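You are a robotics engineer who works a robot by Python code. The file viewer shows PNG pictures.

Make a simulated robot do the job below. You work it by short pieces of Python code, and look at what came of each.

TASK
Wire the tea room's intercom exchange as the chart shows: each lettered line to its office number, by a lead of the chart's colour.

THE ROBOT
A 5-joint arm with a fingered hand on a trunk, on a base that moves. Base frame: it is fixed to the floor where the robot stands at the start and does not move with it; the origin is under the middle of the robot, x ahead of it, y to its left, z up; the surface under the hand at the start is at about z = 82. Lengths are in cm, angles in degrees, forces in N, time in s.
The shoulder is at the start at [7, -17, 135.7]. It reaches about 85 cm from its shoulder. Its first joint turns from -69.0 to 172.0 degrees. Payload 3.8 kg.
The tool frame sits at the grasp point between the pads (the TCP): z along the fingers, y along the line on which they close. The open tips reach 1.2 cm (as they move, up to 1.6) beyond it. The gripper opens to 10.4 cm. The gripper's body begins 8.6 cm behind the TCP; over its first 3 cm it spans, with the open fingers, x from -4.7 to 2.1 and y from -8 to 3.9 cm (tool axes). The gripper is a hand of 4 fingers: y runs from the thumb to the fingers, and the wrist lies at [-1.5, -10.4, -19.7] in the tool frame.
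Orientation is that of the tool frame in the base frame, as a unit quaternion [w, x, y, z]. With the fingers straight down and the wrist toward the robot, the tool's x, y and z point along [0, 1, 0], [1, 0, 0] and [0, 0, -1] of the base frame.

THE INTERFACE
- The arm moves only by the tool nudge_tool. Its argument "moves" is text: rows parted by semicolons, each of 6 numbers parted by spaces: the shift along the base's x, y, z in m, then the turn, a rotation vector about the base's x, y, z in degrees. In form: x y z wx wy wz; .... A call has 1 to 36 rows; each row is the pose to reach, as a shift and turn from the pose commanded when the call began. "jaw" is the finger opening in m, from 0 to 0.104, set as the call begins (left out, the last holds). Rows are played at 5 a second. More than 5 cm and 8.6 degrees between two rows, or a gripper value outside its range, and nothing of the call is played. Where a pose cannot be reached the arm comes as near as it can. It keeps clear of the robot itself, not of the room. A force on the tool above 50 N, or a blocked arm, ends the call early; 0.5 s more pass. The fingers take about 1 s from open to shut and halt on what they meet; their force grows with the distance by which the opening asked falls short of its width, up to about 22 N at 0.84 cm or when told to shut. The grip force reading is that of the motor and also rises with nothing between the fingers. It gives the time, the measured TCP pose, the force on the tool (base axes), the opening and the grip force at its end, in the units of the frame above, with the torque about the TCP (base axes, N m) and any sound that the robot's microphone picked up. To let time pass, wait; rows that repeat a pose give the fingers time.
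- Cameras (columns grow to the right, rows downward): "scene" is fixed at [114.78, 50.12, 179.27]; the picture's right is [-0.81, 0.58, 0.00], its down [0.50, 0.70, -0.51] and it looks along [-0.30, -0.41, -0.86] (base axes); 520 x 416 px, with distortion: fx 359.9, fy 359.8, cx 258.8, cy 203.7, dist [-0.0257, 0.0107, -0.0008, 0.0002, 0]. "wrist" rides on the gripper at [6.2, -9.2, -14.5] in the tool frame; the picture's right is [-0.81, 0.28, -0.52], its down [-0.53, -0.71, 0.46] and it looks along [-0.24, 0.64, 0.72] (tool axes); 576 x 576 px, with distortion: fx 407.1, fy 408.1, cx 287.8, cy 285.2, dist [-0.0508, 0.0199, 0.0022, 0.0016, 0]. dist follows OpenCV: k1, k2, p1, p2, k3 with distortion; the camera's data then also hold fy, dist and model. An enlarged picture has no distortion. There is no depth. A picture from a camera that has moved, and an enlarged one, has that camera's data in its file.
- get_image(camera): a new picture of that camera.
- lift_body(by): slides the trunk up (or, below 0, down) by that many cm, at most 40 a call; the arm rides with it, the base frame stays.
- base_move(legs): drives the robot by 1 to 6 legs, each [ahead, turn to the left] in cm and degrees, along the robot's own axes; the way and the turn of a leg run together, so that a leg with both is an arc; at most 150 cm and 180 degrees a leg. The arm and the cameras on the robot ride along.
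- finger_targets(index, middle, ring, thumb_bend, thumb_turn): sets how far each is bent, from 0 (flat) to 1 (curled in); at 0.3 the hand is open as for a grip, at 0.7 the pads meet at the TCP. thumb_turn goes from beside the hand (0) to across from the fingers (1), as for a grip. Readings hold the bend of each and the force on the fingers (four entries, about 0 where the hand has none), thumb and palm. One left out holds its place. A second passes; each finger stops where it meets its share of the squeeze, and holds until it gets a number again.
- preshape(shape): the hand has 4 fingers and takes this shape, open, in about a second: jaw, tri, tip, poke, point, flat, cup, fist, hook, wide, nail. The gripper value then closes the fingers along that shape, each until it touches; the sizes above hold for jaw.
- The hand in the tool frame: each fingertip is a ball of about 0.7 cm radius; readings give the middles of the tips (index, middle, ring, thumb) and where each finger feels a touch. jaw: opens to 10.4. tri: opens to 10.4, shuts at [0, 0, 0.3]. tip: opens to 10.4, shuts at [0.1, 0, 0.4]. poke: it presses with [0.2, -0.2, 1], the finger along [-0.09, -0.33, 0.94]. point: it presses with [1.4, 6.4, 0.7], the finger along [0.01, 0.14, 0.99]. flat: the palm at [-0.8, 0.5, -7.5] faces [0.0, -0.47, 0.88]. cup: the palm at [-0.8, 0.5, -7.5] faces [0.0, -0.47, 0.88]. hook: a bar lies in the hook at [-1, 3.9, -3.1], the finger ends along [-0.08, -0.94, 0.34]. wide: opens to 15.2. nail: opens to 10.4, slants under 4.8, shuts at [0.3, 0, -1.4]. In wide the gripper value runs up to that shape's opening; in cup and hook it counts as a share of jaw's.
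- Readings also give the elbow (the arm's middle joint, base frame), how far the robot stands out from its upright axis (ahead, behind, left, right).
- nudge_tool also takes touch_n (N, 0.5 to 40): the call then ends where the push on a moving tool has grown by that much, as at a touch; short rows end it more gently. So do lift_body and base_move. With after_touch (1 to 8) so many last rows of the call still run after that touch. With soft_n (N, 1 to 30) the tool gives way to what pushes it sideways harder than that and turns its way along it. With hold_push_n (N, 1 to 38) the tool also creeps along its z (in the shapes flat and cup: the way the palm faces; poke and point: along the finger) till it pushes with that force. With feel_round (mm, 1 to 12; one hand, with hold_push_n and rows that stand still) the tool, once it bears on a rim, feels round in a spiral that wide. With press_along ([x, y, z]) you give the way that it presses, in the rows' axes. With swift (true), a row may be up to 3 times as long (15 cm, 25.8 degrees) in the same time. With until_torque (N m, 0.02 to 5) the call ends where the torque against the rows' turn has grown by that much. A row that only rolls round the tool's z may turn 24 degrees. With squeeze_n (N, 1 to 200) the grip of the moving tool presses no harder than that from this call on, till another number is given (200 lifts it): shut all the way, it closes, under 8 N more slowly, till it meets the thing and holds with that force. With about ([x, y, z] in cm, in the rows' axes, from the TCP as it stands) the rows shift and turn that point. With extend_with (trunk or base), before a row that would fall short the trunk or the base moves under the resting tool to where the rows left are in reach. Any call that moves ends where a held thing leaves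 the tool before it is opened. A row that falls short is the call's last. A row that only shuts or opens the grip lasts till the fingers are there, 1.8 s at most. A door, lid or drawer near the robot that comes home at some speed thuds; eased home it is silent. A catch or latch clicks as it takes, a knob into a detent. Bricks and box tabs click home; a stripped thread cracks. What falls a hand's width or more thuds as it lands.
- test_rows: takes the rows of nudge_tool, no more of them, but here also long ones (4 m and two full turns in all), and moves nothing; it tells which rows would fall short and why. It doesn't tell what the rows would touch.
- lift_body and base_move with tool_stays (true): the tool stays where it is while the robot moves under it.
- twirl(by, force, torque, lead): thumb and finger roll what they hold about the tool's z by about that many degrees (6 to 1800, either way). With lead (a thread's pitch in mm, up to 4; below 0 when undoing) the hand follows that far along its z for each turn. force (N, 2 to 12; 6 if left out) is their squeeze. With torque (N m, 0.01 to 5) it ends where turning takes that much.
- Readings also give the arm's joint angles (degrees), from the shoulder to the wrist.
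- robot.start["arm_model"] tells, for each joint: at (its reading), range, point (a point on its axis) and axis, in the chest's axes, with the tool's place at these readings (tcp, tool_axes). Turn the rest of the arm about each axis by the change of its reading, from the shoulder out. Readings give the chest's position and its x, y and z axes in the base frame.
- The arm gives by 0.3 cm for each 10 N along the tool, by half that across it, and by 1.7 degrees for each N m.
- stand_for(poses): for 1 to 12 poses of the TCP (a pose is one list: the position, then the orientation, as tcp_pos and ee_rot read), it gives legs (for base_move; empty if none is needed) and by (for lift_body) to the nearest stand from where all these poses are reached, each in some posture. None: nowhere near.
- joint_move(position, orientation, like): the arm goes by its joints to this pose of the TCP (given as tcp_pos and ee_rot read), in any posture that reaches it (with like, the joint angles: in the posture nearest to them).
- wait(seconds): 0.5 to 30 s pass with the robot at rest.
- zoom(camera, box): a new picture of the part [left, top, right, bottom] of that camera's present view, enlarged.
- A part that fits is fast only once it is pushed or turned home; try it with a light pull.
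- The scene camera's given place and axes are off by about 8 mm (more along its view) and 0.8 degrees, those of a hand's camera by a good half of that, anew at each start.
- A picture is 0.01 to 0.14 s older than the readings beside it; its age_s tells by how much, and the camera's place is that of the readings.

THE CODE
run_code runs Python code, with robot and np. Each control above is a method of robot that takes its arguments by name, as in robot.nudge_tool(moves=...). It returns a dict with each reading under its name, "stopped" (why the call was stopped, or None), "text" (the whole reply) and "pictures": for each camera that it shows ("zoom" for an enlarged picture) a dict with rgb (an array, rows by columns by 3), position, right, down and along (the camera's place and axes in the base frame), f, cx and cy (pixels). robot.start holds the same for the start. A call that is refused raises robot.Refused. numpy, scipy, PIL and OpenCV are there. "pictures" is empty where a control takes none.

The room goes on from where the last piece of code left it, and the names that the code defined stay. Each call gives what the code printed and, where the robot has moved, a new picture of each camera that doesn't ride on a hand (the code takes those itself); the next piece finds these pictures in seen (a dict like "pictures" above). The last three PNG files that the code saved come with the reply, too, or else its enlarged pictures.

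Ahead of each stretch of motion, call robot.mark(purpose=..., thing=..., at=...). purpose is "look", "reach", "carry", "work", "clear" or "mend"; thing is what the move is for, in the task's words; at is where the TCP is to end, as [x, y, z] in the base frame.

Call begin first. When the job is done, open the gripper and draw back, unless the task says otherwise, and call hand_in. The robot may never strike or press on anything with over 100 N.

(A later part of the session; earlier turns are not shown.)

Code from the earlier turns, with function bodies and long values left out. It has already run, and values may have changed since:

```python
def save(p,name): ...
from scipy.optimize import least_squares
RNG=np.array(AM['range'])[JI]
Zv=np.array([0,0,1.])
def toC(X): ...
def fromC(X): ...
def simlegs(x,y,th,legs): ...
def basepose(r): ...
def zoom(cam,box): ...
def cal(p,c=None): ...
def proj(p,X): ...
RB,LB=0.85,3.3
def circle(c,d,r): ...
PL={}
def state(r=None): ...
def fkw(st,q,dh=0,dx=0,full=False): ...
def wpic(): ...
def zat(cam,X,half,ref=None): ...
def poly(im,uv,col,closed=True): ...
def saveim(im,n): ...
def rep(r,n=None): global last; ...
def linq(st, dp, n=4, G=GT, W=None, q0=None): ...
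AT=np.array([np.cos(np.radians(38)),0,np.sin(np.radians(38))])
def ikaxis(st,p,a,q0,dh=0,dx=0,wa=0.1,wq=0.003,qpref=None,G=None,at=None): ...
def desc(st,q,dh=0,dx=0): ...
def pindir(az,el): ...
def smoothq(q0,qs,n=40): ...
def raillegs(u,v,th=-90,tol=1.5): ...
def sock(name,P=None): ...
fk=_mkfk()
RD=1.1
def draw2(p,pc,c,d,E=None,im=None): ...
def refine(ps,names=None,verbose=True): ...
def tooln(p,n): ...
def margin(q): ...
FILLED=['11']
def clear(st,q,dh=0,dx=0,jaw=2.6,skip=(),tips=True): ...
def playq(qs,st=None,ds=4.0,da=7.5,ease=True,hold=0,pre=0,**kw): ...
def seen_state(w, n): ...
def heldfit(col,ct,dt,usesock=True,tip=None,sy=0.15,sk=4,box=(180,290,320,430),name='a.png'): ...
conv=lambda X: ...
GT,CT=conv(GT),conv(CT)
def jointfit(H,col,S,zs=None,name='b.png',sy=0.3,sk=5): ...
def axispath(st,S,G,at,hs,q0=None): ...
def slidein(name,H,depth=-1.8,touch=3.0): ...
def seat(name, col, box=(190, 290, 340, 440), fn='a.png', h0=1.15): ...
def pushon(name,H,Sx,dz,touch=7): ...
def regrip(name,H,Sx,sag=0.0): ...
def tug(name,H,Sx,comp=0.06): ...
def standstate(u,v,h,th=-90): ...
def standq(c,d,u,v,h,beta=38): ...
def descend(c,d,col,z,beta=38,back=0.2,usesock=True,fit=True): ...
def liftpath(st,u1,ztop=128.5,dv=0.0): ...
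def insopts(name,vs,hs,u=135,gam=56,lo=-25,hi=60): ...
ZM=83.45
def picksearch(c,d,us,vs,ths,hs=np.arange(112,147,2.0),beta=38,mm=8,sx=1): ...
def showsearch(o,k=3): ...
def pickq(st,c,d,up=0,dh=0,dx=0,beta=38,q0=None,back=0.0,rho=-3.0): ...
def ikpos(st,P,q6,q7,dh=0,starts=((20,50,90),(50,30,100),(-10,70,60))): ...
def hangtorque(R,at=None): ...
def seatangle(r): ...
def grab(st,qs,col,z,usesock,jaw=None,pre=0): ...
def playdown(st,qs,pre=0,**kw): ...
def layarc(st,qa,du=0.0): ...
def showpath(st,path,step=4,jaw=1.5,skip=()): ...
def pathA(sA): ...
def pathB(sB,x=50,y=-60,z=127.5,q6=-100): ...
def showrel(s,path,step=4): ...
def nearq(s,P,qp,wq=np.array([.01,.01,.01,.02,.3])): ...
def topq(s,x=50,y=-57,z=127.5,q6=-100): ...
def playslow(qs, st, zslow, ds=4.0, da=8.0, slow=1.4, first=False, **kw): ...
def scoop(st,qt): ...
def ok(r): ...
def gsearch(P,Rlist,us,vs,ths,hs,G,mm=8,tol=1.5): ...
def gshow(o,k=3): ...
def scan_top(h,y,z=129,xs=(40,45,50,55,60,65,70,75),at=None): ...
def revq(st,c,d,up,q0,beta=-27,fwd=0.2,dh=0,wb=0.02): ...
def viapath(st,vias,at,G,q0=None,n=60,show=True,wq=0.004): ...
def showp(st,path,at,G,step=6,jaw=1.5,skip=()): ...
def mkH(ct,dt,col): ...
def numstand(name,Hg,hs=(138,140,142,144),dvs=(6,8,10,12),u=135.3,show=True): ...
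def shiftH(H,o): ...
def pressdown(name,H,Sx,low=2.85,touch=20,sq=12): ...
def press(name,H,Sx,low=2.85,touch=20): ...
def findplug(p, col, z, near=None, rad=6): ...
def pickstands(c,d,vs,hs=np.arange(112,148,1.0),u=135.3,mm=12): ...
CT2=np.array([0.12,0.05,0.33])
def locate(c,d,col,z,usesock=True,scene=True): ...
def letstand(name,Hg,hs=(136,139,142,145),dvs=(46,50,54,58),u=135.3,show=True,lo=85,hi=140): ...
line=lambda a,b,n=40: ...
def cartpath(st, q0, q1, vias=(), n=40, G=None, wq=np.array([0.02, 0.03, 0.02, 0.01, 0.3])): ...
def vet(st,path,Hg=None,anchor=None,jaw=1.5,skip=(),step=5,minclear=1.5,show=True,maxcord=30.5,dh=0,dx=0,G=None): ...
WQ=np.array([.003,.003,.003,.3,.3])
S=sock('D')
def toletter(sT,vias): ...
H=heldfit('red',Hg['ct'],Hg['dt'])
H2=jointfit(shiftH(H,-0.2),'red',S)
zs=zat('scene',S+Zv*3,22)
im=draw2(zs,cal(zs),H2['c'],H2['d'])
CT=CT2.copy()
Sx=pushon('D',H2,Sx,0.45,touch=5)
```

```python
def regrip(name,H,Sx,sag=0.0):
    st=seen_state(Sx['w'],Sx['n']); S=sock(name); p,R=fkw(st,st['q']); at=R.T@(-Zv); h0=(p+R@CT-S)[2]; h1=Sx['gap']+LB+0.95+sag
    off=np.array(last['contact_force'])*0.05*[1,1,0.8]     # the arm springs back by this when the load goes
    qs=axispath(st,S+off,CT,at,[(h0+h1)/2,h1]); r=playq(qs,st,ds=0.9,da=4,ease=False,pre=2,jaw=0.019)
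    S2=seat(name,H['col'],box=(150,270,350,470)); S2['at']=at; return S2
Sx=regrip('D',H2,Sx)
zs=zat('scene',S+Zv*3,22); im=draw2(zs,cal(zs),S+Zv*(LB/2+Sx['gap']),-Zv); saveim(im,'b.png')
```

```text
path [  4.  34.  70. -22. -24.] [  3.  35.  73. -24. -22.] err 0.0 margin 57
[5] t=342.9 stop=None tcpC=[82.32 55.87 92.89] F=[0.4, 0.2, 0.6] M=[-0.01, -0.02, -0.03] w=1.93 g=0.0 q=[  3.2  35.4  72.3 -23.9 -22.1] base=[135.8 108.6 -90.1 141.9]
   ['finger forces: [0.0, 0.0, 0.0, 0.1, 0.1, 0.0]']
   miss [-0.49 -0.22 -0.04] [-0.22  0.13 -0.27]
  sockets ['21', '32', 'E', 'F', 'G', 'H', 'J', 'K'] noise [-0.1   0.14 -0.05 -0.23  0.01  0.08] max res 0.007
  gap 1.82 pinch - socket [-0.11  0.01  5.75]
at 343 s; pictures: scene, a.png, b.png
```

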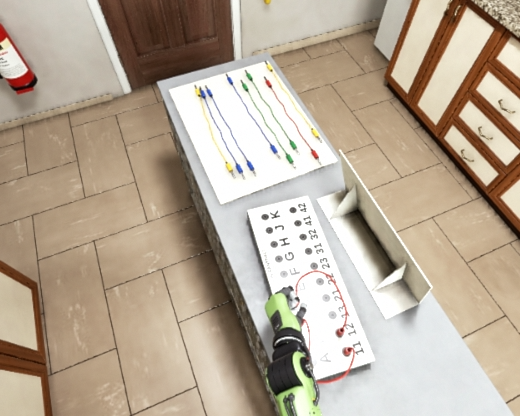

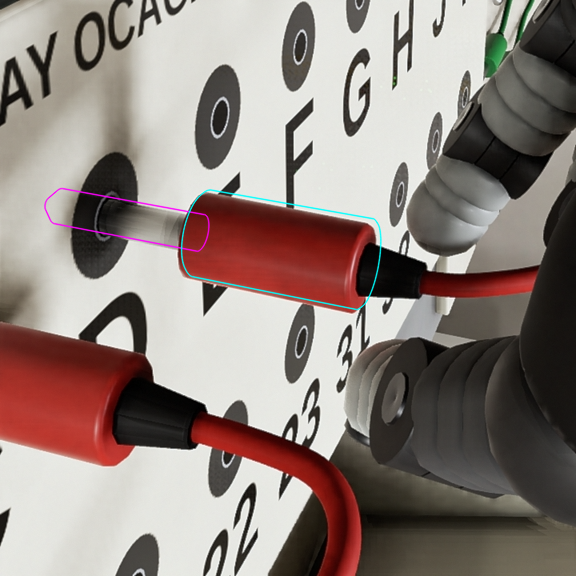

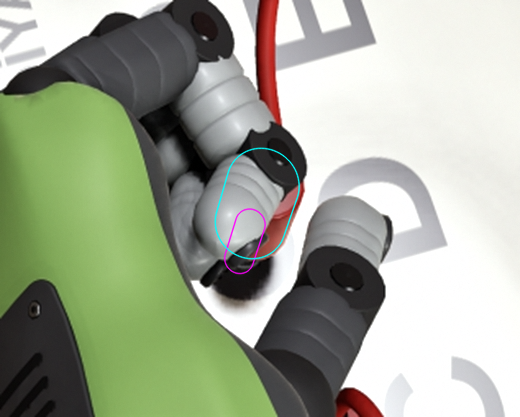

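```python
Sx=press('D',H2,Sx,low=2.1,touch=20)
```

```text
path [  3.  35.  72. -24. -22.] [  3.  35.  72. -24. -22.] err 0.0 margin 58
[5] t=344.4 stop=None tcpC=[82.38 56.04 93.04] F=[0.0, -0.1, 0.1] M=[0.02, 0.0, -0.02] w=0.01 g=7.8 q=[  3.3  35.3  72.3 -24.  -22.2] base=[135.8 108.6 -90.1 141.9]
   ['mean force: [0.21, -0.37, 0.41]', 'finger forces: [6.5, 0.1, 0.0, 0.1, 6.1, 0.0]', 'touch: [[0.12, 0.35, 0.47], -, -, [0.11, -0.24, 0.35]]']
   miss [-0.13  0.1   0.05] [-0.03 -0.05 -0.18]
[[0.06, 0.72, 0.5], [-0.92, -0.33, -5.07], [-2.5, -0.7, -5.9], [-0.01, -0.94, 0.38]]
  sockets ['21', 'E', 'F', 'G', 'H', 'J', 'K'] noise [ 0.02  0.12  0.03 -0.15 -0.04  0.21] max res 0.011
  path [  4.  35.  70. -22. -23.] [  6.  32.  63. -16. -26.] err 0.0 margin 55
[15] t=347.3 stop=stopped in row 12: the force on the tool changed by as much as was asked; the commanded pose now lies on the row's line, as far along as the tool got tcpC=[82.78 55.52 92.15] F=[3.8, 0.0, 7.0] M=[0.01, 0.02, -0.02] w=0.01 g=4.2 q=[  4.5  33.9  68.6 -19.8 -24.6] base=[135.8 108.8 -90.1 141.8]
   ['finger forces: [5.4, 0.1, 0.1, 0.0, 8.2, 0.0]', 'touch: [[0.15, -0.02, 0.5], -, -, [-0.26, -0.61, 0.49]]', "stopped in row 12: the force on the tool changed by as much as was asked; the commanded pose now lies on the row's line, as far along as the tool got"]
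   miss [ 0.27 -0.43  2.82] [-0.4   0.81 -0.19]
[[0.2, 0.33, 0.36], [-0.86, -0.37, -5.3], [-2.55, -0.61, -6.14], [-0.72, -0.6, 0.21]]
  sockets ['21', 'B', 'E', 'F', 'G', 'H', 'J', 'K'] noise [-0.07  0.21 -0.09 -0.21 -0.02  0.12] max res 0.009
  gap 1.1 pinch - socket [ 0.33 -0.43  4.81]
at 348 s; pictures: scene, a.png
```

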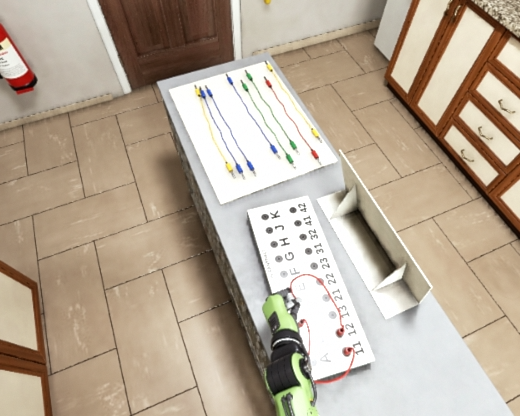

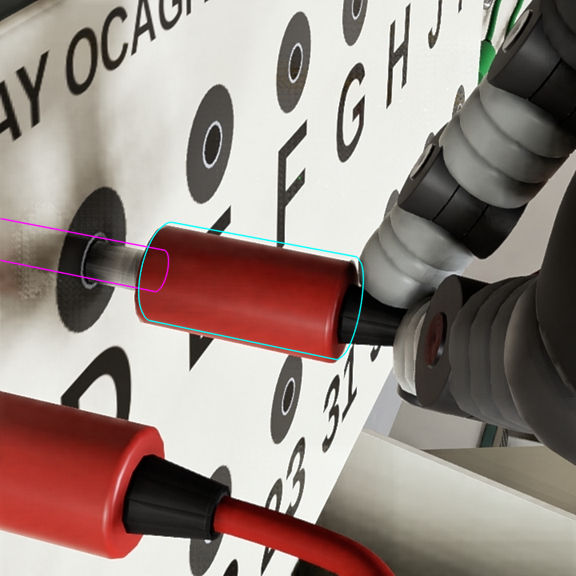

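```python
def pressdown(name,H,Sx,low=2.85,touch=22,sq=12,cn=0.4,cy=0.0):
    st=seen_state(Sx['w'],Sx['n']); S=sock(name); p,R=fkw(st,st['q']); at=R.T@(-Zv); h0=(p+R@CT-S)[2]
    back=-R[:,2]*[1,1,0]; back/=np.linalg.norm(back); yy=R[:,1]*[1,1,0]; comp=back*cn-yy*cy; qs=[]; q=st['q']
    for h,f in ((h0-0.25,0),(h0-1.0,0.55),(max(low+0.6,0) if low+0.6<h0-1.1 else (h0-1.0+low)/2,0.7),(low,1)):
        q,ep,ea=ikaxis(st,S+comp*f+Zv*h,-Zv,q,wa=0.1,wq=0.0005,G=CT,at=at); assert ea<2.5 and np.abs(ep).max()<0.2; qs.append(q)
    r=playq(qs,st,ds=0.25,da=3,ease=False,touch_n=touch,jaw=0.0,squeeze_n=sq); print(r['fingertips'])
    S2=seat(name,H['col'],box=(170,280,350,460)); S2['snap']='snap' in r['text']; S2['F']=r['contact_force'][2]
    t,R=tooln(S2['w'],S2['n']); f=np.array(r['contact_force']); o=t+R@CT-S; print('  force back,y',round(f@back,1),round(f@yy,1),'offset back,y',round(o@back,2),round(o@yy,2)); return S2
def press(name,H,Sx,low=2.85,touch=22,**kw):
    st=seen_state(Sx['w'],Sx['n']); S=sock(name); p,R=fkw(st,st['q']); at=R.T@(-Zv); h0=Sx['gap']+LB+0.8
    q0=axispath(st,S,CT,at,[h0]); r=playq(q0,st,ds=2,da=8,ease=False,hold=4,jaw=0.0,squeeze_n=8); print(r['fingertips'])
    assert min(r['finger forces'][0],r['finger forces'][4])>1.5
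    w=wpic(); return pressdown(name,H,dict(w=w,n=refine([w],verbose=False)),low,touch,**kw)
Sx=regrip('D',H2,Sx,sag=-0.1)
```

```text
path [  3.  35.  70. -20. -24.] [  3.  35.  70. -21. -23.] err 0.0 margin 58
[3] t=349.9 stop=None tcpC=[82.3  55.99 91.96] F=[0.7, 0.2, 0.1] M=[-0.04, -0.01, 0.01] w=2.16 g=0.0 q=[  3.2  34.6  69.6 -19.7 -23.6] base=[135.7 108.5 -90.1 141.8]
   ['finger forces: [0.0, 0.1, 0.1, 0.0, 0.1, 0.0]']
   miss [-0.39 -0.01 -0.47] [ 0.11 -0.21 -0.08]
  sockets ['21', '23', 'B', 'E', 'F', 'G', 'H', 'J', 'K'] noise [-0.09  0.08 -0.06 -0.23  0.01  0.09] max res 0.012
  gap 1.06 pinch - socket [0.01 0.05 4.69]
at 350 s; pictures: scene, a.png
```

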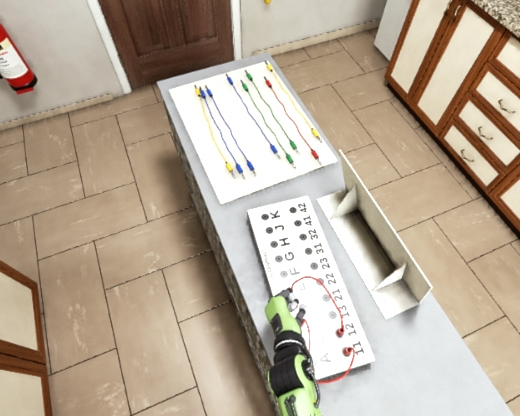

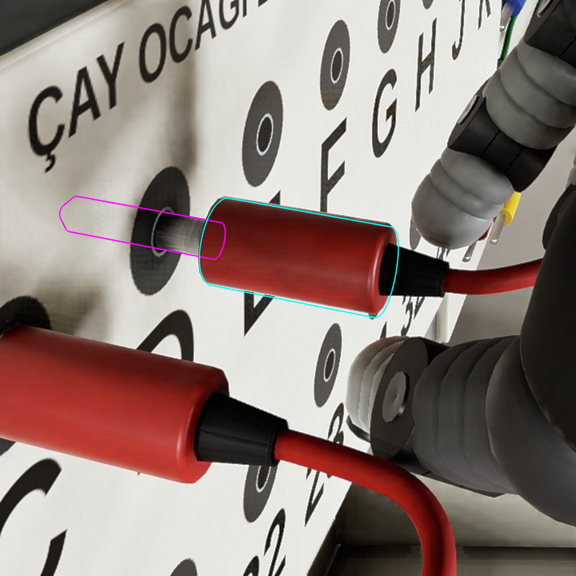

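```python
Sx=press('D',H2,Sx,low=2.0,touch=24,cn=0.35,cy=0.4)
```

```text
path [  3.  35.  70. -20. -23.] [  3.  35.  70. -20. -23.] err 0.0 margin 58
[5] t=351.4 stop=None tcpC=[82.33 55.95 92.12] F=[-0.1, -1.2, 1.0] M=[0.0, 0.02, -0.01] w=0.52 g=7.5 q=[  3.3  34.8  70.  -20.4 -23.2] base=[135.7 108.5 -90.1 141.8]
   ['mean force: [-0.09, -0.08, 0.18]', 'finger forces: [5.8, 0.1, 0.0, 0.0, 5.1, 0.0]', 'touch: [[0.32, 0.41, 0.26], -, -, [0.18, -0.36, 0.25]]']
   miss [-0.18 -0.    0.05] [ 0.05 -0.13 -0.49]
[[0.17, 0.8, 0.36], [-0.92, -0.41, -4.94], [-2.57, -0.67, -5.77], [-0.01, -0.82, 0.17]]
[12] t=354.0 stop=None tcpC=[82.42 56.03 90.49] F=[-4.5, -0.9, 18.7] M=[-0.14, 0.05, -0.01] w=0.27 g=11.9 q=[  4.4  33.3  64.4 -13.9 -25.4] base=[135.9 108.9 -90.1 141.9]
   ['finger forces: [19.1, 0.1, 0.0, 0.0, 10.7, 0.0]', 'touch: [[0.29, 0.6, 0.38], -, -, [-0.19, -0.31, 0.19]]', 'heard: snap']
   miss [-0.26 -0.42  1.26] [-0.97  0.73  0.13]
[[0.11, 0.89, 0.35], [-0.84, -0.19, -5.94], [-2.51, -0.49, -6.54], [-0.43, -0.59, 0.14]]
  sockets ['21', 'B', 'E', 'F', 'G', 'H', 'J'] noise [-0.05  0.08  0.01 -0.12  0.01  0.09] max res 0.008
  gap 0.02 pinch - socket [0.11 0.02 3.29]
  force back,y -4.6 0.3 offset back,y 0.11 0.02
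at 354 s; pictures: scene, a.png
```

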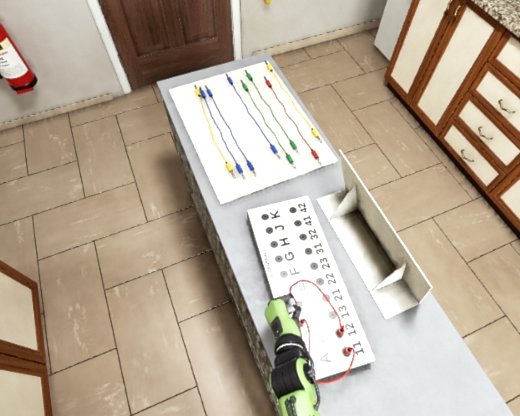

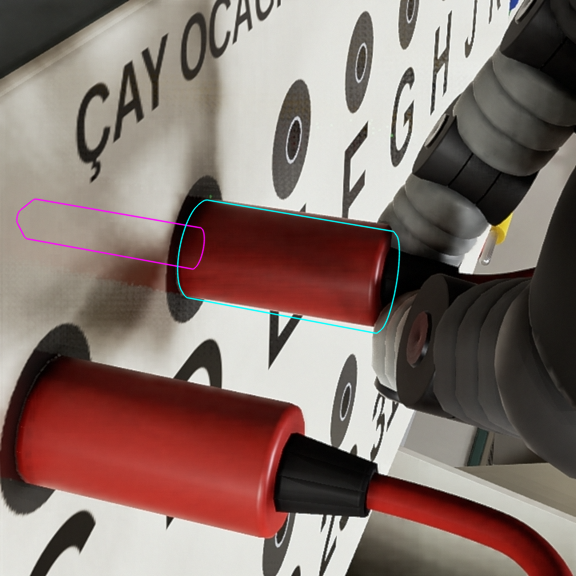

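```python
def tug(name,H,Sx,comp=0.065,cn=0.1,cy=0.4,pull=0.6):
    st=state(); p,R=fkw(st,st['q']); up=max(Sx['F'],0)*comp; at=R.T@(-Zv); P=p+R@CT
    back=-R[:,2]*[1,1,0]; back/=np.linalg.norm(back); yy=R[:,1]*[1,1,0]; c_=back*cn-yy*cy; qs=[]; q=st['q']
    for h in (up,up+0.3+pull):
        q,ep,ea=ikaxis(st,P-c_+Zv*h,-Zv,q,wa=0.1,wq=0.0005,G=CT,at=at); qs.append(q)
    r=playq(qs,st,ds=0.5,da=3,ease=False,hold=2)
    return seat(name,H['col'],box=(170,280,350,460),fn='b.png')
St=tug('D',H2,Sx,cn=0.35); FILLED.append('D')
zs=zat('scene',PL[1,'f'][0],30); cP,dP,E=findplug(zs,'red',ZM,near=PL[1,'f'][0],rad=2.5); saveim(draw2(zs,cal(zs),cP,dP,E[0]),'a.png')
pickstands(cP,dP,np.arange(-24,44,4.0))
z=zoom('scene',[260,250,390,354]); save(z,'c.png')
```

```text
[7] t=355.9 stop=None tcpC=[82.26 55.87 91.25] F=[-3.6, -0.7, 0.5] M=[0.01, 0.0, -0.04] w=0.2 g=12.4 q=[  4.   34.   67.5 -18.4 -24.2] base=[135.7 108.5 -90.1 141.9]
   ['mean force: [-2.49, -0.47, -0.13]', 'finger forces: [6.4, 0.1, 0.0, 0.0, 6.3, 0.0]', 'touch: [[0.27, 0.24, 0.32], -, -, [0.35, -0.19, 0.09]]']
   miss [-0.14  0.45 -1.44] [ 1.08 -0.67 -0.49]
  sockets ['21', 'B', 'E', 'F', 'G', 'H', 'J', 'K'] noise [-0.07  0.1   0.03 -0.21 -0.03  0.09] max res 0.008
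  gap 0.02 pinch - socket [-0.13 -0.08  3.92]
  found [ 53.87 -25.55  83.45] az -89.4 [97, 80, 54, 32, 30, 27]
   v-8 h128 (128-128) m21 q[-35.  65.  28.  23. 151.]
   v-4 h127 (127-127) m20 q[-34.  68.  34.  17. 152.]
at 356 s; pictures: scene, b.png, a.png, c.png
```

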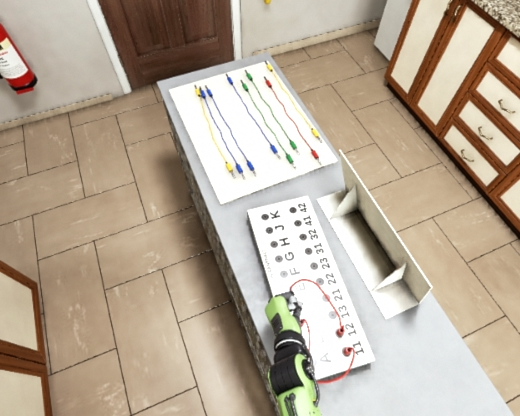

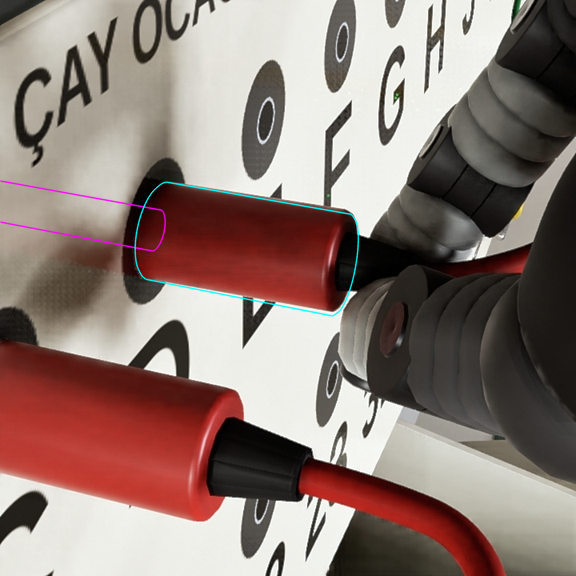

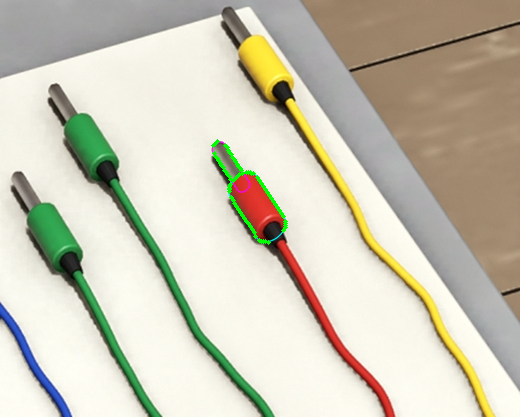

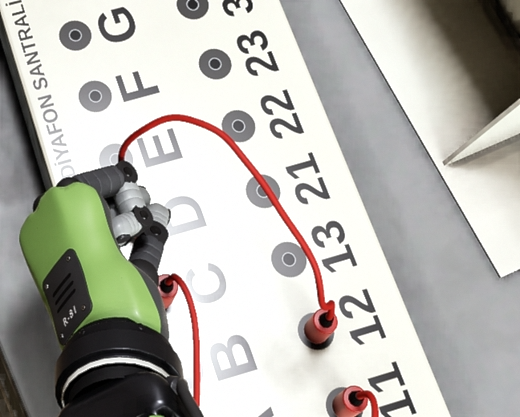

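```python
for u in (130,):
    print('u',u); pickstands(cP,dP,np.arange(-16,44,4.0),u=u,hs=np.arange(104,148,1.0))
Hn=mkH(np.array([0.2,-0.15,0.95]),AT.copy(),'red')
print('A'); o=letstand('A',Hn,hs=(134,138,142),u=130)
print('13'); o=numstand('13',Hn,hs=(140,143,146),dvs=(4,8,12),u=130)
def scan_up(h,y,z,xs):
    s=standstate(135,0,h)
    for x in xs:
        q=np.array([45,48,45,25,150.]); q,ep,ea=ikaxis(s,fromC([135+y,-x,z]),Zv,q,wa=0.01,wq=0.0002); p,R=fkw(s,q)
        if np.linalg.norm(ep)<0.3: print(f'   h{h} y{y} x{x} z{z}',q.round(),f'el{90-ea:.0f} m{margin(q):.0f} elbow',toC(fkw(s,q,full=True)[2][2]).round())
scan_up(126,-76,118,(52,55,58,61)); scan_up(140,-54,132,(62,65,68,71,74)); scan_up(134,-54,132,(65,68,71,74))
```

```text
u 130
   v-8 h137 (137-137) m21 q[-22.  54.  23.  22. 135.]
   v-4 h136 (135-136) m30 q[-23.  56.  32.  14. 137.]
   v0 h133 (132-133) m28 q[-29.  61.  44.   5. 144.]
   v4 h128 (128-128) m15 q[-39.  71.  56.  -4. 157.]
A
   (134, 115.1, 126.0, 36, 0.0, ('panel', 3.0, 1), array([-21.,  48., 103., -26., -12.]))
   (134, 119.1, 116.0, 39, 0.0, ('panel', 3.0, 1), array([ -9.,  38.,  99., -35., -20.]))
   (134, 123.1, 114.0, 45, 0.0, ('panel', 3.0, 1), array([ -0.,  33.,  92., -37., -26.]))
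   (134, 127.1, 112.0, 52, 0.0, ('panel', 3.0, 1), array([  8.,  29.,  84., -37., -32.]))
   (138, 115.1, 124.0, 41, 0.0, ('panel', 3.0, 1), array([-18.,  41.,  95., -21., -19.]))
   (138, 119.1, 118.0, 45, 0.0, ('panel', 3.0, 1), array([ -9.,  35.,  91., -27., -25.]))
   (138, 123.1, 116.0, 52, 0.0, ('panel', 3.0, 1), array([  0.,  30.,  84., -29., -29.]))
   (138, 127.1, 114.0, 50, 0.0, ('panel', 3.0, 1), array([  8.,  27.,  76., -28., -34.]))
   (142, 115.1, 124.0, 48, 0.0, ('panel', 3.0, 1), array([-15.,  35.,  87., -15., -25.]))
   (142, 119.1, 120.0, 53, 0.0, ('panel', 3.0, 1), array([ -7.,  31.,  82., -19., -29.]))
   (142, 123.1, 118.0, 50, 0.0, ('panel', 3.0, 1), array([  2.,  27.,  75., -20., -33.]))
   (142, 127.1, 116.0, 48, 0.0, ('panel', 3.0, 1), array([ 10.,  25.,  66., -19., -37.]))
13
   (140, np.float64(65.3), np.float64(20.0), 8, np.float64(0.0), ('D', 2.6, 10))
   (140, np.float64(69.3), np.float64(16.0), 12, np.float64(0.0), ('D', 2.8, 10))
   (140, np.float64(73.3), np.float64(10.0), 7, np.float64(0.0), ('panel', 3.0, 1))
   (143, np.float64(65.3), np.float64(12.0), 17, np.float64(0.0), ('panel', 3.0, 1))
   (143, np.float64(69.3), np.float64(8.0), 12, np.float64(0.0), ('panel', 3.0, 1))
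   (143, np.float64(73.3), np.float64(-2.0), 7, np.float64(0.0), ('panel', 3.0, 1))
   (146, np.float64(65.3), np.float64(4.0), 16, np.float64(0.0), ('panel', 3.0, 1))
   (146, np.float64(69.3), np.float64(-2.0), 12, np.float64(0.0), ('panel', 3.0, 1))
   (146, np.float64(73.3), np.float64(-12.0), 7, np.float64(0.0), ('panel', 3.0, 1))
   h126 y-76 x52 z118 [ 49.  57.   4.  54. 153.] el88 m2 elbow [ 90. -23. 116.]
   h126 y-76 x55 z118 [ 53.  55.   4.  48. 148.] el85 m2 elbow [ 90. -24. 117.]
   h126 y-76 x58 z118 [ 57.  52.   4.  42. 142.] el82 m2 elbow [ 91. -26. 117.]
   h126 y-76 x61 z118 [ 61.  50.   4.  34. 137.] el78 m2 elbow [ 92. -27. 118.]
   h140 y-54 x62 z132 [ 27.  49.  50.  43. 165.] el90 m7 elbow [ 93. -20. 121.]
   h140 y-54 x65 z132 [ 32.  45.  47.  39. 158.] el90 m14 elbow [ 94. -22. 121.]
   h140 y-54 x68 z132 [ 39.  41.  41.  37. 151.] el90 m21 elbow [ 96. -25. 122.]
   h140 y-54 x71 z132 [ 47.  37.  31.  38. 143.] el90 m29 elbow [ 98. -29. 124.]
   h140 y-54 x74 z132 [ 62.  32.   8.  46. 132.] el89 m6 elbow [100. -34. 129.]
   h134 y-54 x65 z132 [ 32.  49.  57.  29. 162.] el90 m10 elbow [ 93. -21. 117.]
   h134 y-54 x68 z132 [ 38.  44.  53.  26. 154.] el90 m18 elbow [ 94. -24. 117.]
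   h134 y-54 x71 z132 [ 45.  40.  45.  26. 146.] el90 m26 elbow [ 96. -28. 118.]
   h134 y-54 x74 z132 [ 54.  35.  33.  29. 138.] el90 m31 elbow [ 98. -31. 120.]
at 356 s; pictures: none, as the robot has not moved
```

```python
def outq(st,out=3.0,up=2.0):
    p,R=fkw(st,st['q']); hd=-R[:,2]*[1,1,0]; hd/=np.linalg.norm(hd)
    return ikaxis(st,p+R@CT+hd*out+Zv*up,-Zv,st['q'],wa=0.02,wq=0.01,G=CT,at=R.T@(-Zv))[0]
def leave(st,qT,vias,out=3.0,up=2.0):
    q1=outq(st,out,up); return smoothq(st['q'],[q1]+cartpath(st,q1,qT,vias,n=8,wq=WQ))
st=state()
qT,ep,ea=ikaxis(st,fromC([73,108.5-42,105]),pindir(-85,5),np.array([-22,56,66,-10,135.]),wa=0.05,wq=0.01); print(qT.round(),ea)
path=leave(st,qT,[(0.35,[84,57,104])]); good=vet(st,path,jaw=2.6,skip=('D',),step=4)
print(raillegs(130,-2)); L=raillegs(130,-2); tr=simlegs(*basepose(last)[:3],L); print(tr[::10].round(1))
p,R=fk(qT)[:2]; print([round(x+np.cos(np.radians(t))*p[0]-np.sin(np.radians(t))*p[1],1) for x,y,t in tr[::8]])
```

```text
[-39.  82.  66.  20. 170.] 18.808030215567555
    [ -5.  38.  82. -20. -18.] [84.8 56.8 94.4] az-66 el-86 ('C', 2.5, 6) m 61 
    [-10.  46.  87. -15.   4.] [84.4 56.6 98.8] az-43 el-71 ('C', 6.3, 6) m 56 
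    [-14.  55.  90. -11.  24.] [ 84.3  56.8 102.3] az-34 el-61 ('C', 9.6, 6) m 52 
    [-17.  61.  89.  -6.  45.] [ 83.9  57.  103.9] az-29 el-47 ('C', 11.0, 6) m 49 
    [-18.  64.  87.  -2.  66.] [ 83.4  57.6 104.3] az-28 el-31 ('C', 11.4, 6) m 48 
    [-21.  67.  83.   2.  87.] [ 82.1  58.6 104.6] az-30 el-17 ('C', 11.9, 6) m 45 
    [-24.  71.  79.   7. 108.] [ 80.4  60.1 104.8] az-36 el-4 ('C', 12.5, 6) m 42 
    [-28.  74.  74.  11. 129.] [ 78.2  62.  104.9] az-44 el6 ('chart', 12.1, 16) m 38 
    [-33.  78.  70.  15. 150.] [ 75.7  64.1 105. ] az-55 el13 ('chart', 9.4, 16) m 22 
    [-39.  82.  66.  20. 170.] [ 73.   66.5 105. ] az-69 el15 ('chart', 7.8, 5) m 2 
  vet {'cl': 1.0, 'cord': 0.0, 'tip': 99.0, 'dq': 6.0, 'm': 2.0} BAD
[[55.4, -5.8], [55.4, 5.9]]
[[135.7 107.2 -90.2]
 [135.5  93.3 -91.7]
 [134.9  79.5 -93.1]
 [134.   65.7 -94.6]
 [132.7  51.9 -95.7]
 [131.5  38.1 -94.3]
 [130.6  24.2 -92.8]
 [130.1  10.4 -91.3]]
[np.float64(72.5), np.float64(71.5), np.float64(70.3), np.float64(69.0), np.float64(67.4), np.float64(65.8), np.float64(65.5), np.float64(65.5), np.float64(65.8), np.float64(66.3)]
at 356 s; pictures: none, as the robot has not moved
```

```python
qT=np.array([-8,52,72,-18,125.]); print(desc(st,qT))
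path=leave(st,qT,[(0.35,[84,57,103])]); good=vet(st,path,jaw=2.6,skip=('D',),step=4,minclear=0.8)
p,R=fk(qT)[:2]; print([float(round(x+np.cos(np.radians(t))*p[0]-np.sin(np.radians(t))*p[1],1)) for x,y,t in tr[::8]])
print([clear(standstate(x,y,141.9,t),qT) for x,y,t in tr[::8]])
```

```text
q=[ -8.  52.  72. -18. 125.] tcp=[76.  58.4 99.4] pin=[ 0.23 -0.94  0.24] y=[-0.97 -0.22  0.04] wrist=[ 83.  77. 110.] elbow=[ 92. 102. 121.] cam=[ 84.  68. 113.]
    [ -4.  37.  81. -20. -22.] [84.8 56.6 93.7] az-86 el-87 ('C', 2.0, 6) m 60 
    [ -8.  43.  87. -20.  -6.] [84.5 56.7 97.7] az-48 el-79 ('C', 5.5, 6) m 57 
    [-11.  50.  92. -20.   9.] [ 84.4  56.8 101.2] az-41 el-71 ('C', 8.7, 6) m 52 
    [-13.  55.  93. -20.  25.] [ 83.9  57.  102.7] az-36 el-61 ('C', 10.0, 6) m 51 
    [-14.  57.  93. -19.  42.] [ 83.7  57.1 103.1] az-35 el-49 ('C', 10.3, 6) m 51 
    [-14.  58.  91. -19.  60.] [ 82.7  57.2 102.9] az-38 el-36 ('C', 10.1, 6) m 52 
    [-14.  59.  87. -19.  77.] [ 81.4  57.5 102.4] az-43 el-23 ('C', 9.7, 6) m 52 
    [-13.  58.  83. -19.  93.] [ 79.7  57.6 101.7] az-51 el-10 ('C', 9.3, 6) m 53 
    [-11.  55.  78. -18. 110.] [ 77.9  57.8 100.5] az-62 el3 ('C', 8.8, 6) m 55 
    [ -8.  52.  72. -18. 125.] [75.9 57.9 98.7] az-77 el14 ('12', 7.8, 13) m 47 
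  vet {'cl': 0.8, 'cord': 0.0, 'tip': 99.0, 'dq': 4.5, 'm': 47.0} OK
[75.8, 74.6, 73.3, 71.7, 70.0, 68.2, 68.2, 68.3, 68.8, 69.5]
[('D', 8.1, 6), ('panel', 11.1, 13), ('chart', 10.0, 5), ('chart', 8.5, 5), ('chart', 7.7, 5), ('chart', 10.4, 18), ('table', 15.5, 13), ('table', 15.5, 13), ('table', 15.5, 13), ('table', 15.5, 13)]
at 356 s; pictures: none, as the robot has not moved
```

```python
qT=nearq(st,[77,56,104.5],qT,WQ); print(qT.round())
path=leave(st,qT,[(0.35,[84,57,103])]); assert vet(st,path,jaw=2.6,skip=('D',),show=False,minclear=0.6)
robot.mark(purpose='clear',thing='red plug in line D',at=list(np.round(fkw(st,qT)[0],1)))
r=playq(path,st,pre=2,jaw=0.026)
z=zoom('scene',[260,250,390,354]); save(z,'c.png')
robot.mark(purpose='reach',thing='red lead for line A',at=list(np.round(cP+Zv*0.7,1)))
r=robot.base_move(legs=raillegs(130,-2)); rep(r)
st=state()
for h in (132,133,134,135,136):
    s=dict(st); s['c']=st['c']+Zv*(h-st['c'][2]); q,ep,er=pickq(s,cP,dP,0,q0=np.array([-25,58,38,10,140.]),back=0.4,rho=-1.5); print(h,q.round(),er.round(1),round(margin(q)),clear(s,q,tips=False))
```

```text
[-11.  59.  79. -18. 125.]
  vet {'cl': 0.8, 'cord': 0.0, 'tip': 99.0, 'dq': 4.4, 'm': 47.0} OK
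[22] t=361.4 stop=None tcpC=[ 76.98  56.65 105.32] F=[0.5, 0.4, -0.4] M=[0.06, 0.0, -0.02] w=2.76 g=0.1 q=[-11.   59.1  79.4 -18.1 125.9] base=[135.7 108.6 -90.1 141.9]
   ['finger forces: [0.0, 0.1, 0.1, 0.0, 0.1, 0.0]']
   miss [-0.03  0.13  0.17] [-0.18 -0.32 -0.07]
[None] t=367.5 stop=None tcpC=[ 69.76 -51.77 105.37] F=[-0.2, 0.5, -0.9] M=[0.01, 0.03, -0.01] w=2.76 g=0.0 q=[-11.   59.   79.4 -18.2 125.6] base=[129.1  -0.7 -90.8 141.9]
   ['finger forces: [0.0, 0.0, 0.0, 0.0, 0.1, 0.0]']
132 [-36.  64.  49.   5. 149.] [ 2.7  1.9 -0.7] 23 ('table', 1.0, 13)
133 [-32.  62.  47.   5. 146.] [ 1.7  1.2 -0.5] 26 ('table', 1.0, 13)
134 [-29.  60.  45.   5. 143.] [ 0.8  0.7 -0.2] 29 ('table', 1.0, 13)
135 [-26.  58.  42.   5. 139.] [ 0.1  0.1 -0. ] 33 ('table', 1.1, 13)
136 [-23.  56.  39.   6. 136.] [-0.6 -0.6  0.1] 36 ('table', 1.1, 13)
at 367 s; pictures: scene, c.png
```

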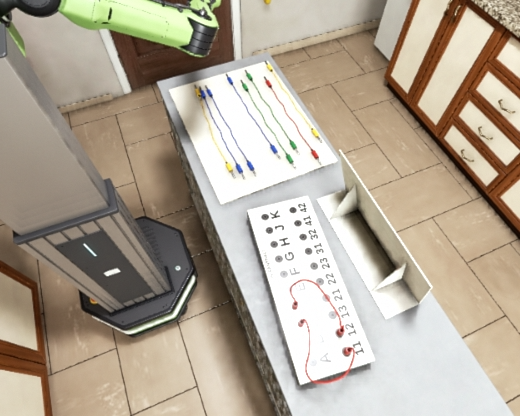

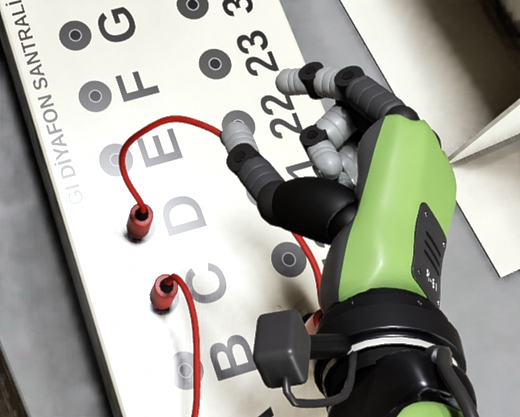

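```python
def approach(c,d,h,q0,vias=(),up=3.5,back=0.4,minclear=1.5,jaw=None,first=None):
    st=state(); dh=h-st['c'][2]; s=dict(st); s['c']=st['c']+Zv*dh
    q,ep,er=pickq(s,c,d,up,q0=np.array(q0,float),back=back,rho=-1.5); print('  pre-pick',q.round(),er.round(1))
    path=line(st['q'],q) if not vias else cartpath(st,st['q'],q,vias,wq=WQ)
    assert vet(st,path,jaw=2.6,show=False,minclear=minclear)
    r=playq(path,st,**({} if jaw is None else dict(jaw=jaw)))
    if abs(dh)>0.5: r=robot.lift_body(by=round(dh,1)); rep(r)
approach(cP,dP,135,[-26,58,42,5,139])
c3,d3=locate(cP,dP,'red',ZM,usesock=False); save(wpic(),'b.png')
```

```text
pre-pick [-37.  66.  50.   6. 151.] [ 3.2  2.4 -0.9]
  vet {'cl': 10.5, 'cord': 0.0, 'tip': 99.0, 'dq': 0.7, 'm': 21.0} OK
[10] t=370.0 stop=None tcpC=[ 53.95 -24.82  94.44] F=[-0.3, -0.3, 0.5] M=[-0.03, 0.0, -0.04] w=2.76 g=0.0 q=[-37.1  65.5  49.9   5.9 151.1] base=[129.   -0.8 -90.8 141.8]
   ['finger forces: [0.0, 0.1, 0.0, 0.0, 0.0, 0.0]']
   miss [ 0.07  0.02 -0.22] [-0.08 -0.12 -0.01]
[None] t=371.3 stop=None tcpC=[ 53.95 -24.88  87.68] F=[0.3, -1.4, -0.2] M=[0.01, 0.01, 0.0] w=2.76 g=0.1 q=[-37.   65.5  49.9   5.8 150.9] base=[129.2  -0.7 -90.8 135. ]
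   ['finger forces: [0.0, 0.1, 0.0, 0.0, 0.1, 0.0]']
  scores [88, 88, 88, 88, 88, 87, 53, 35, 34]
  fit: edges [array([28, 15, 15,  5])] cost 1.5 dims 
  moved by [-0.12 -0.03  0.  ] 0.3 now [ 53.75 -25.58  83.45] -89.0
at 371 s; pictures: scene, a.png, b.png
```

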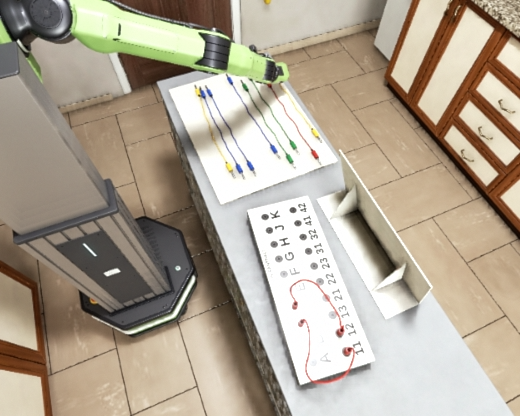

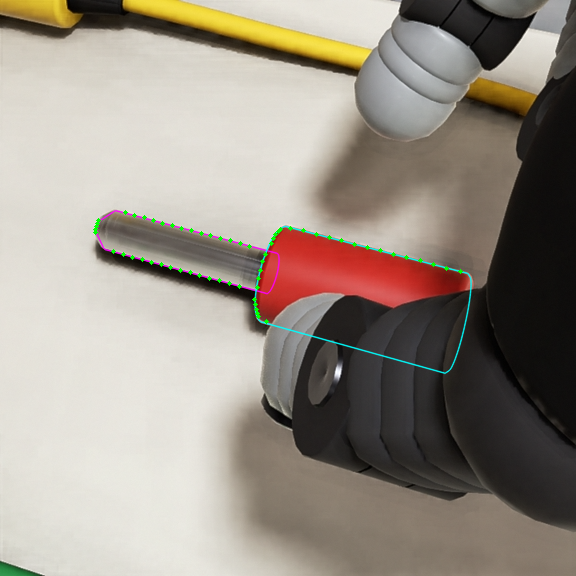

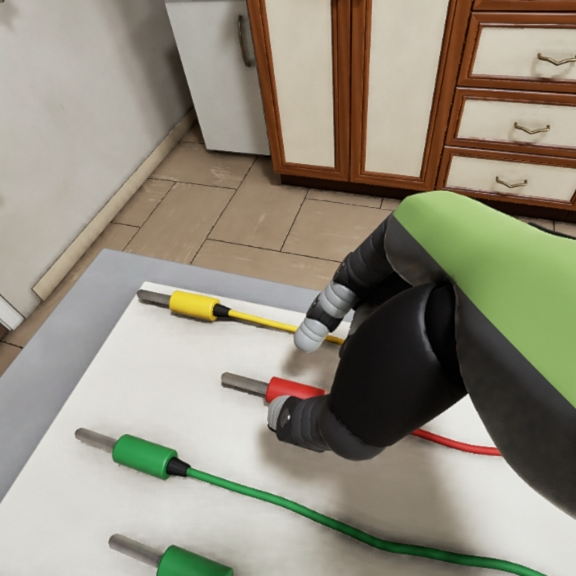

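```python
def descend(c,d,z,beta=38,back=0.4,usesock=True,rho=-1.3):
    w=wpic(); n=refine([w],verbose=False) if usesock else np.zeros(6)
    st=seen_state(w,n); p,R=fkw(st,st['q']); g_=p+R@GT; h=g_[2]-c[2]; qs=[]; lat=abs((g_-c)@np.cross(d,Zv))
    for up in ((min(h,1.7) if lat>0.4 else h*0.5),0.2,-0.65):
        q,ep,er=pickq(st,c,d,up,q0=st['q'],beta=beta,back=back,rho=rho); qs.append(q)
    q,ep,er=pickq(st,c,d,-0.2,q0=qs[1],beta=beta,back=back,rho=rho)
    print('  from',round(h,2),'side',round(lat,2),q.round(),er.round(1),clear(st,q,tips=False),'margin',round(margin(q)))
    assert np.abs(er).max()<5.5 and np.abs(ep).max()<0.1
    return st,qs
st,qs=descend(c3,d3,ZM,usesock=False)
ct,dt=grab(st,qs,'red',ZM,False,jaw=0.026)
```

```text
from 3.41 side 0.24 [-25.  57.  41.   6. 138.] [-0.2 -0.2  0.1] ('table', 0.9, 13) margin 34
[17] t=374.7 stop=stopped in row 14: the force on the tool changed by as much as was asked; the commanded pose now lies on the row's line, as far along as the tool got tcpC=[ 53.78 -25.05  84.04] F=[1.0, 0.3, 1.8] M=[-0.01, 0.01, -0.02] w=2.64 g=0.1 q=[-25.   57.5  41.7   4.9 138.4] base=[129.2  -0.7 -90.8 135. ]
   ['finger forces: [2.0, 0.0, 0.0, 0.0, 0.1, 0.0]', 'touch: [[-0.49, 2.02, 1.08], -, -, -]', "stopped in row 14: the force on the tool changed by as much as was asked; the commanded pose now lies on the row's line, as far along as the tool got"]
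[[0.06, 1.94, 0.4], [-0.86, -0.42, -4.8], [-2.52, -0.67, -5.56], [-0.02, -2.1, 0.34]]
  grip point over the axis -0.17 rho -1.1
[5] t=376.4 stop=None tcpC=[ 53.72 -25.05  83.98] F=[0.5, 0.4, 3.7] M=[0.0, -0.03, -0.02] w=1.21 g=7.9 q=[-24.7  57.3  41.5   5.  138.2] base=[129.2  -0.7 -90.8 135. ]
   ['mean force: [-0.48, 0.54, 3.61]', 'finger forces: [7.4, 0.1, 0.1, 0.0, 8.2, 0.0]', 'touch: [[0.0, 0.54, 0.51], -, -, [-0.1, -1.08, 0.51]]']
   miss [-0.15 -0.15  0.03] [-0.08 -0.13  0.04]
[[0.12, 1.07, 0.42], [-0.8, -0.44, -5.29], [-2.53, -0.68, -6.11], [0.07, -1.46, 0.34]] contacts outward [0.14 0.24]
  scores [95, 95, 95, 58, 36, 29, 28, 28, 27, 24]
  fit: edges [array([28, 18, 15,  5])] cost 1.0 dims 
  in hand [ 0.15 -0.21  0.85] [ 0.79 -0.01  0.61] angle 37.7 height -0.01 0.006
  depth -0.19
at 376 s; pictures: scene, b.png
```

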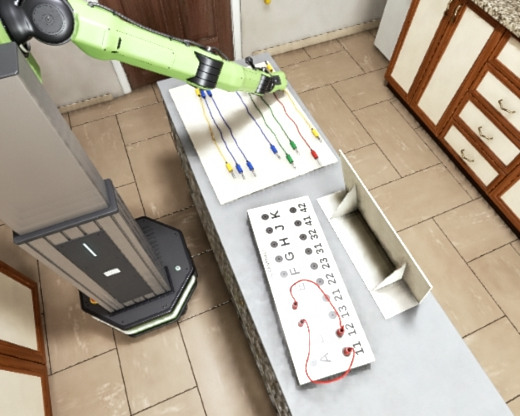

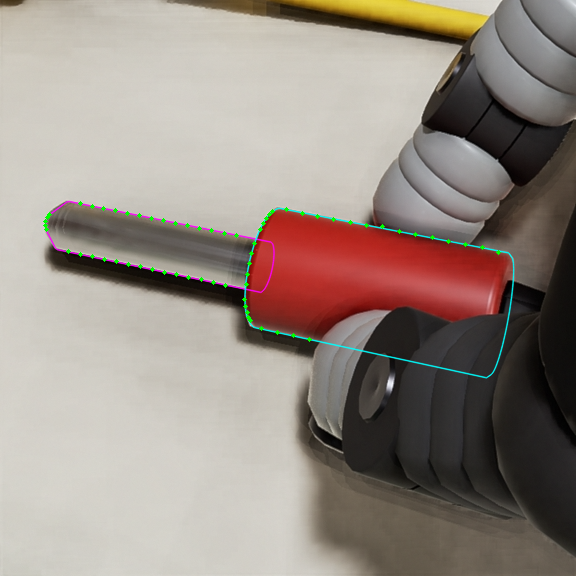

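```python
Hg=mkH(ct,dt,'red')
def upq(s,P,q0,mm=6):
    # the pose at P whose pin is nearest to straight up, keeping off the joint limits
    def f(q):
        p,R=fkw(s,q); return np.r_[(p+R@GT-fromC(P))*3,(R@Hg['dt']-Zv)*0.6,(q-q0)*0.0003]
    lo=RNG[:,0]+mm; hi=RNG[:,1]-mm; lo[2]=14; hi[1]=80
    x=least_squares(f,np.clip(q0,lo+0.1,hi-0.1),bounds=(lo,hi)).x; p,R=fkw(s,x)
    return x,np.linalg.norm(p+R@GT-fromC(P)),np.degrees(np.arcsin(min((R@Hg['dt'])[2],1)))
for h in (135,140):
  s=standstate(129.2,0,h)
  for P in ([54,-28,95],[54,-33,103],[54,-38,110],[54,-42,114],[54,-48,118],[54,-54,122],[55,-56,127],[58,-58,129],[62,-62,131],[68,-66,132],[76,-68,132]):
    q,e,el=upq(s,P,np.array([10,60,30,35,160.])); print(h,P,q.round(),round(e,1),round(el))
```

```text
135 [54, -28, 95] [-13.  59.  14.  52. 166.] 0.0 35
135 [54, -33, 103] [ -7.  64.  14.  59. 166.] 0.0 44
135 [54, -38, 110] [  2.  65.  14.  61. 166.] 0.0 54
135 [54, -42, 114] [ 12.  64.  14.  60. 166.] 0.0 63
135 [54, -48, 118] [ 26.  60.  14.  54. 166.] 0.0 74
135 [54, -54, 122] [ 39.  56.  14.  45. 158.] 0.0 79
135 [55, -56, 127] [ 46.  55.  14.  46. 154.] 0.0 85
135 [58, -58, 129] [ 47.  53.  16.  48. 153.] 0.0 90
135 [62, -62, 131] [ 45.  51.  28.  40. 154.] 0.0 90
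135 [68, -66, 132] [ 43.  47.  39.  32. 153.] 0.0 90
135 [76, -68, 132] [ 37.  44.  54.  26. 155.] 0.0 90
140 [54, -28, 95] [-10.  55.  14.  43. 166.] 0.0 33
140 [54, -33, 103] [ -5.  59.  14.  52. 166.] 0.0 42
140 [54, -38, 110] [  2.  61.  14.  56. 166.] 0.0 52
140 [54, -42, 114] [ 11.  61.  14.  55. 166.] 0.0 60
140 [54, -48, 118] [ 23.  58.  14.  49. 166.] 0.0 69
140 [54, -54, 122] [ 35.  55.  14.  41. 158.] 0.0 73
140 [55, -56, 127] [ 41.  54.  14.  43. 155.] 0.0 79
140 [58, -58, 129] [ 44.  52.  14.  47. 153.] 0.0 85
140 [62, -62, 131] [ 49.  47.  14.  48. 148.] 0.0 89
140 [68, -66, 132] [ 45.  44.  27.  42. 149.] 0.0 90
140 [76, -68, 132] [ 37.  41.  45.  35. 152.] 0.0 90
at 376 s; pictures: none, as the robot has not moved
```

```python
st=state(); p,R=fkw(st,st['q']); u0,v0,z0=toC(p+R@GT); vb=basepose(last)[1]
def upchain(st,Ps,q0,mm=8):
    qs=[]; q=q0
    for P in Ps:
        q,e,el=upq(st,P,q,mm); assert e<0.3; qs.append(q); print('   up',np.round(P,1),q.round(),round(el))
    return qs
q1=linq(st,[0,0,2.0],1)[0]
q2=ikaxis(st,fromC([u0,v0-3,93]),pindir(-88,20),q1,wa=0.03,wq=0.02)[0]
qs=upchain(st,[[54,vb-35,105],[54,vb-42,114]],np.array([0,62,16,55,160.]))
path=smoothq(st['q'],[q1,q2]+qs); assert vet(st,path,Hg,minclear=-1)
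robot.mark(purpose='carry',thing='red lead, plug for line A',at=list(np.round(sock('A')+Zv*7,1)))
r=playq(path,st,ds=3.5,squeeze_n=20); ok(r); print(r['fingertips'])
z=zoom('scene',[215,20,345,124]); save(z,'a.png'); H=heldfit('red',Hg['ct'],Hg['dt'],usesock=False,name='b.png')
```

```text
up [ 54.  -35.7 105. ] [ -2.  63.  14.  59. 164.] 49
   up [ 54.  -42.7 114. ] [ 14.  63.  14.  60. 164.] 65
    [-32.  62.  48.   2. 146.] [ 53.7 -25.3  85.4] az-89 el-0 ('table', 2.2, 0) m 26  tip-1.3
    [-34.  66.  46.  11. 155.] [ 52.8 -27.1  89.4] az-88 el5 ('table', 6.1, 0) m 17  tip3.2
    [-35.  69.  41.  26. 161.] [ 53.7 -28.4  92.8] az-84 el12 ('table', 9.1, 13) m 11  tip7.1
    [-32.  68.  35.  36. 163.] [ 54.  -27.9  94.5] az-82 el17 ('table', 10.3, 13) m 9  tip9.2
    [-24.  66.  26.  47. 163.] [ 53.7 -28.6  97.3] az-83 el26 ('table', 12.3, 13) m 9  tip12.7
    [-12.  64.  17.  56. 164.] [ 53.8 -31.2 100.7] az-85 el38 ('table', 14.8, 13) m 8  tip16.9
    [ -1.  63.  14.  59. 164.] [ 54.  -36.2 105.6] az-84 el50 ('table', 18.3, 16) m 8  tip22.5
    [ 14.  63.  14.  60. 164.] [ 54.  -42.7 114. ] az-81 el65 ('table', 22.3, 20) m 8  tip31.5
  vet {'cl': 0.4, 'cord': 0.0, 'tip': -3.1, 'dq': 3.1, 'm': 8.0} OK
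[14] t=379.8 stop=None tcpC=[ 53.67 -41.85 113.76] F=[0.4, 0.4, -0.5] M=[0.01, 0.01, 0.0] w=0.95 g=9.6 q=[ 14.4  62.8  13.6  59.8 163.5] base=[129.2  -0.7 -90.8 135. ]
   ['finger forces: [7.7, 0.0, 0.1, 0.0, 7.5, 0.0]', 'touch: [[0.07, 0.44, 0.46], -, -, [0.02, -0.84, 0.42]]']
   miss [-0.1   0.01 -0.28] [-0.11  0.36 -0.11]
[[0.19, 0.98, 0.46], [-0.83, -0.14, -5.86], [-2.49, -0.49, -6.64], [0.03, -1.39, 0.3]]
  scores [88, 88, 86, 66, 48, 46, 46, 45, 38, 27]
  fit: edges [array([28, 18, 15,  5])] cost 2.4 dims 
  in hand [ 0.14 -0.2   0.94] [ 0.78 -0.03  0.62] angle 38.6
at 380 s; pictures: scene, a.png, b.png
```

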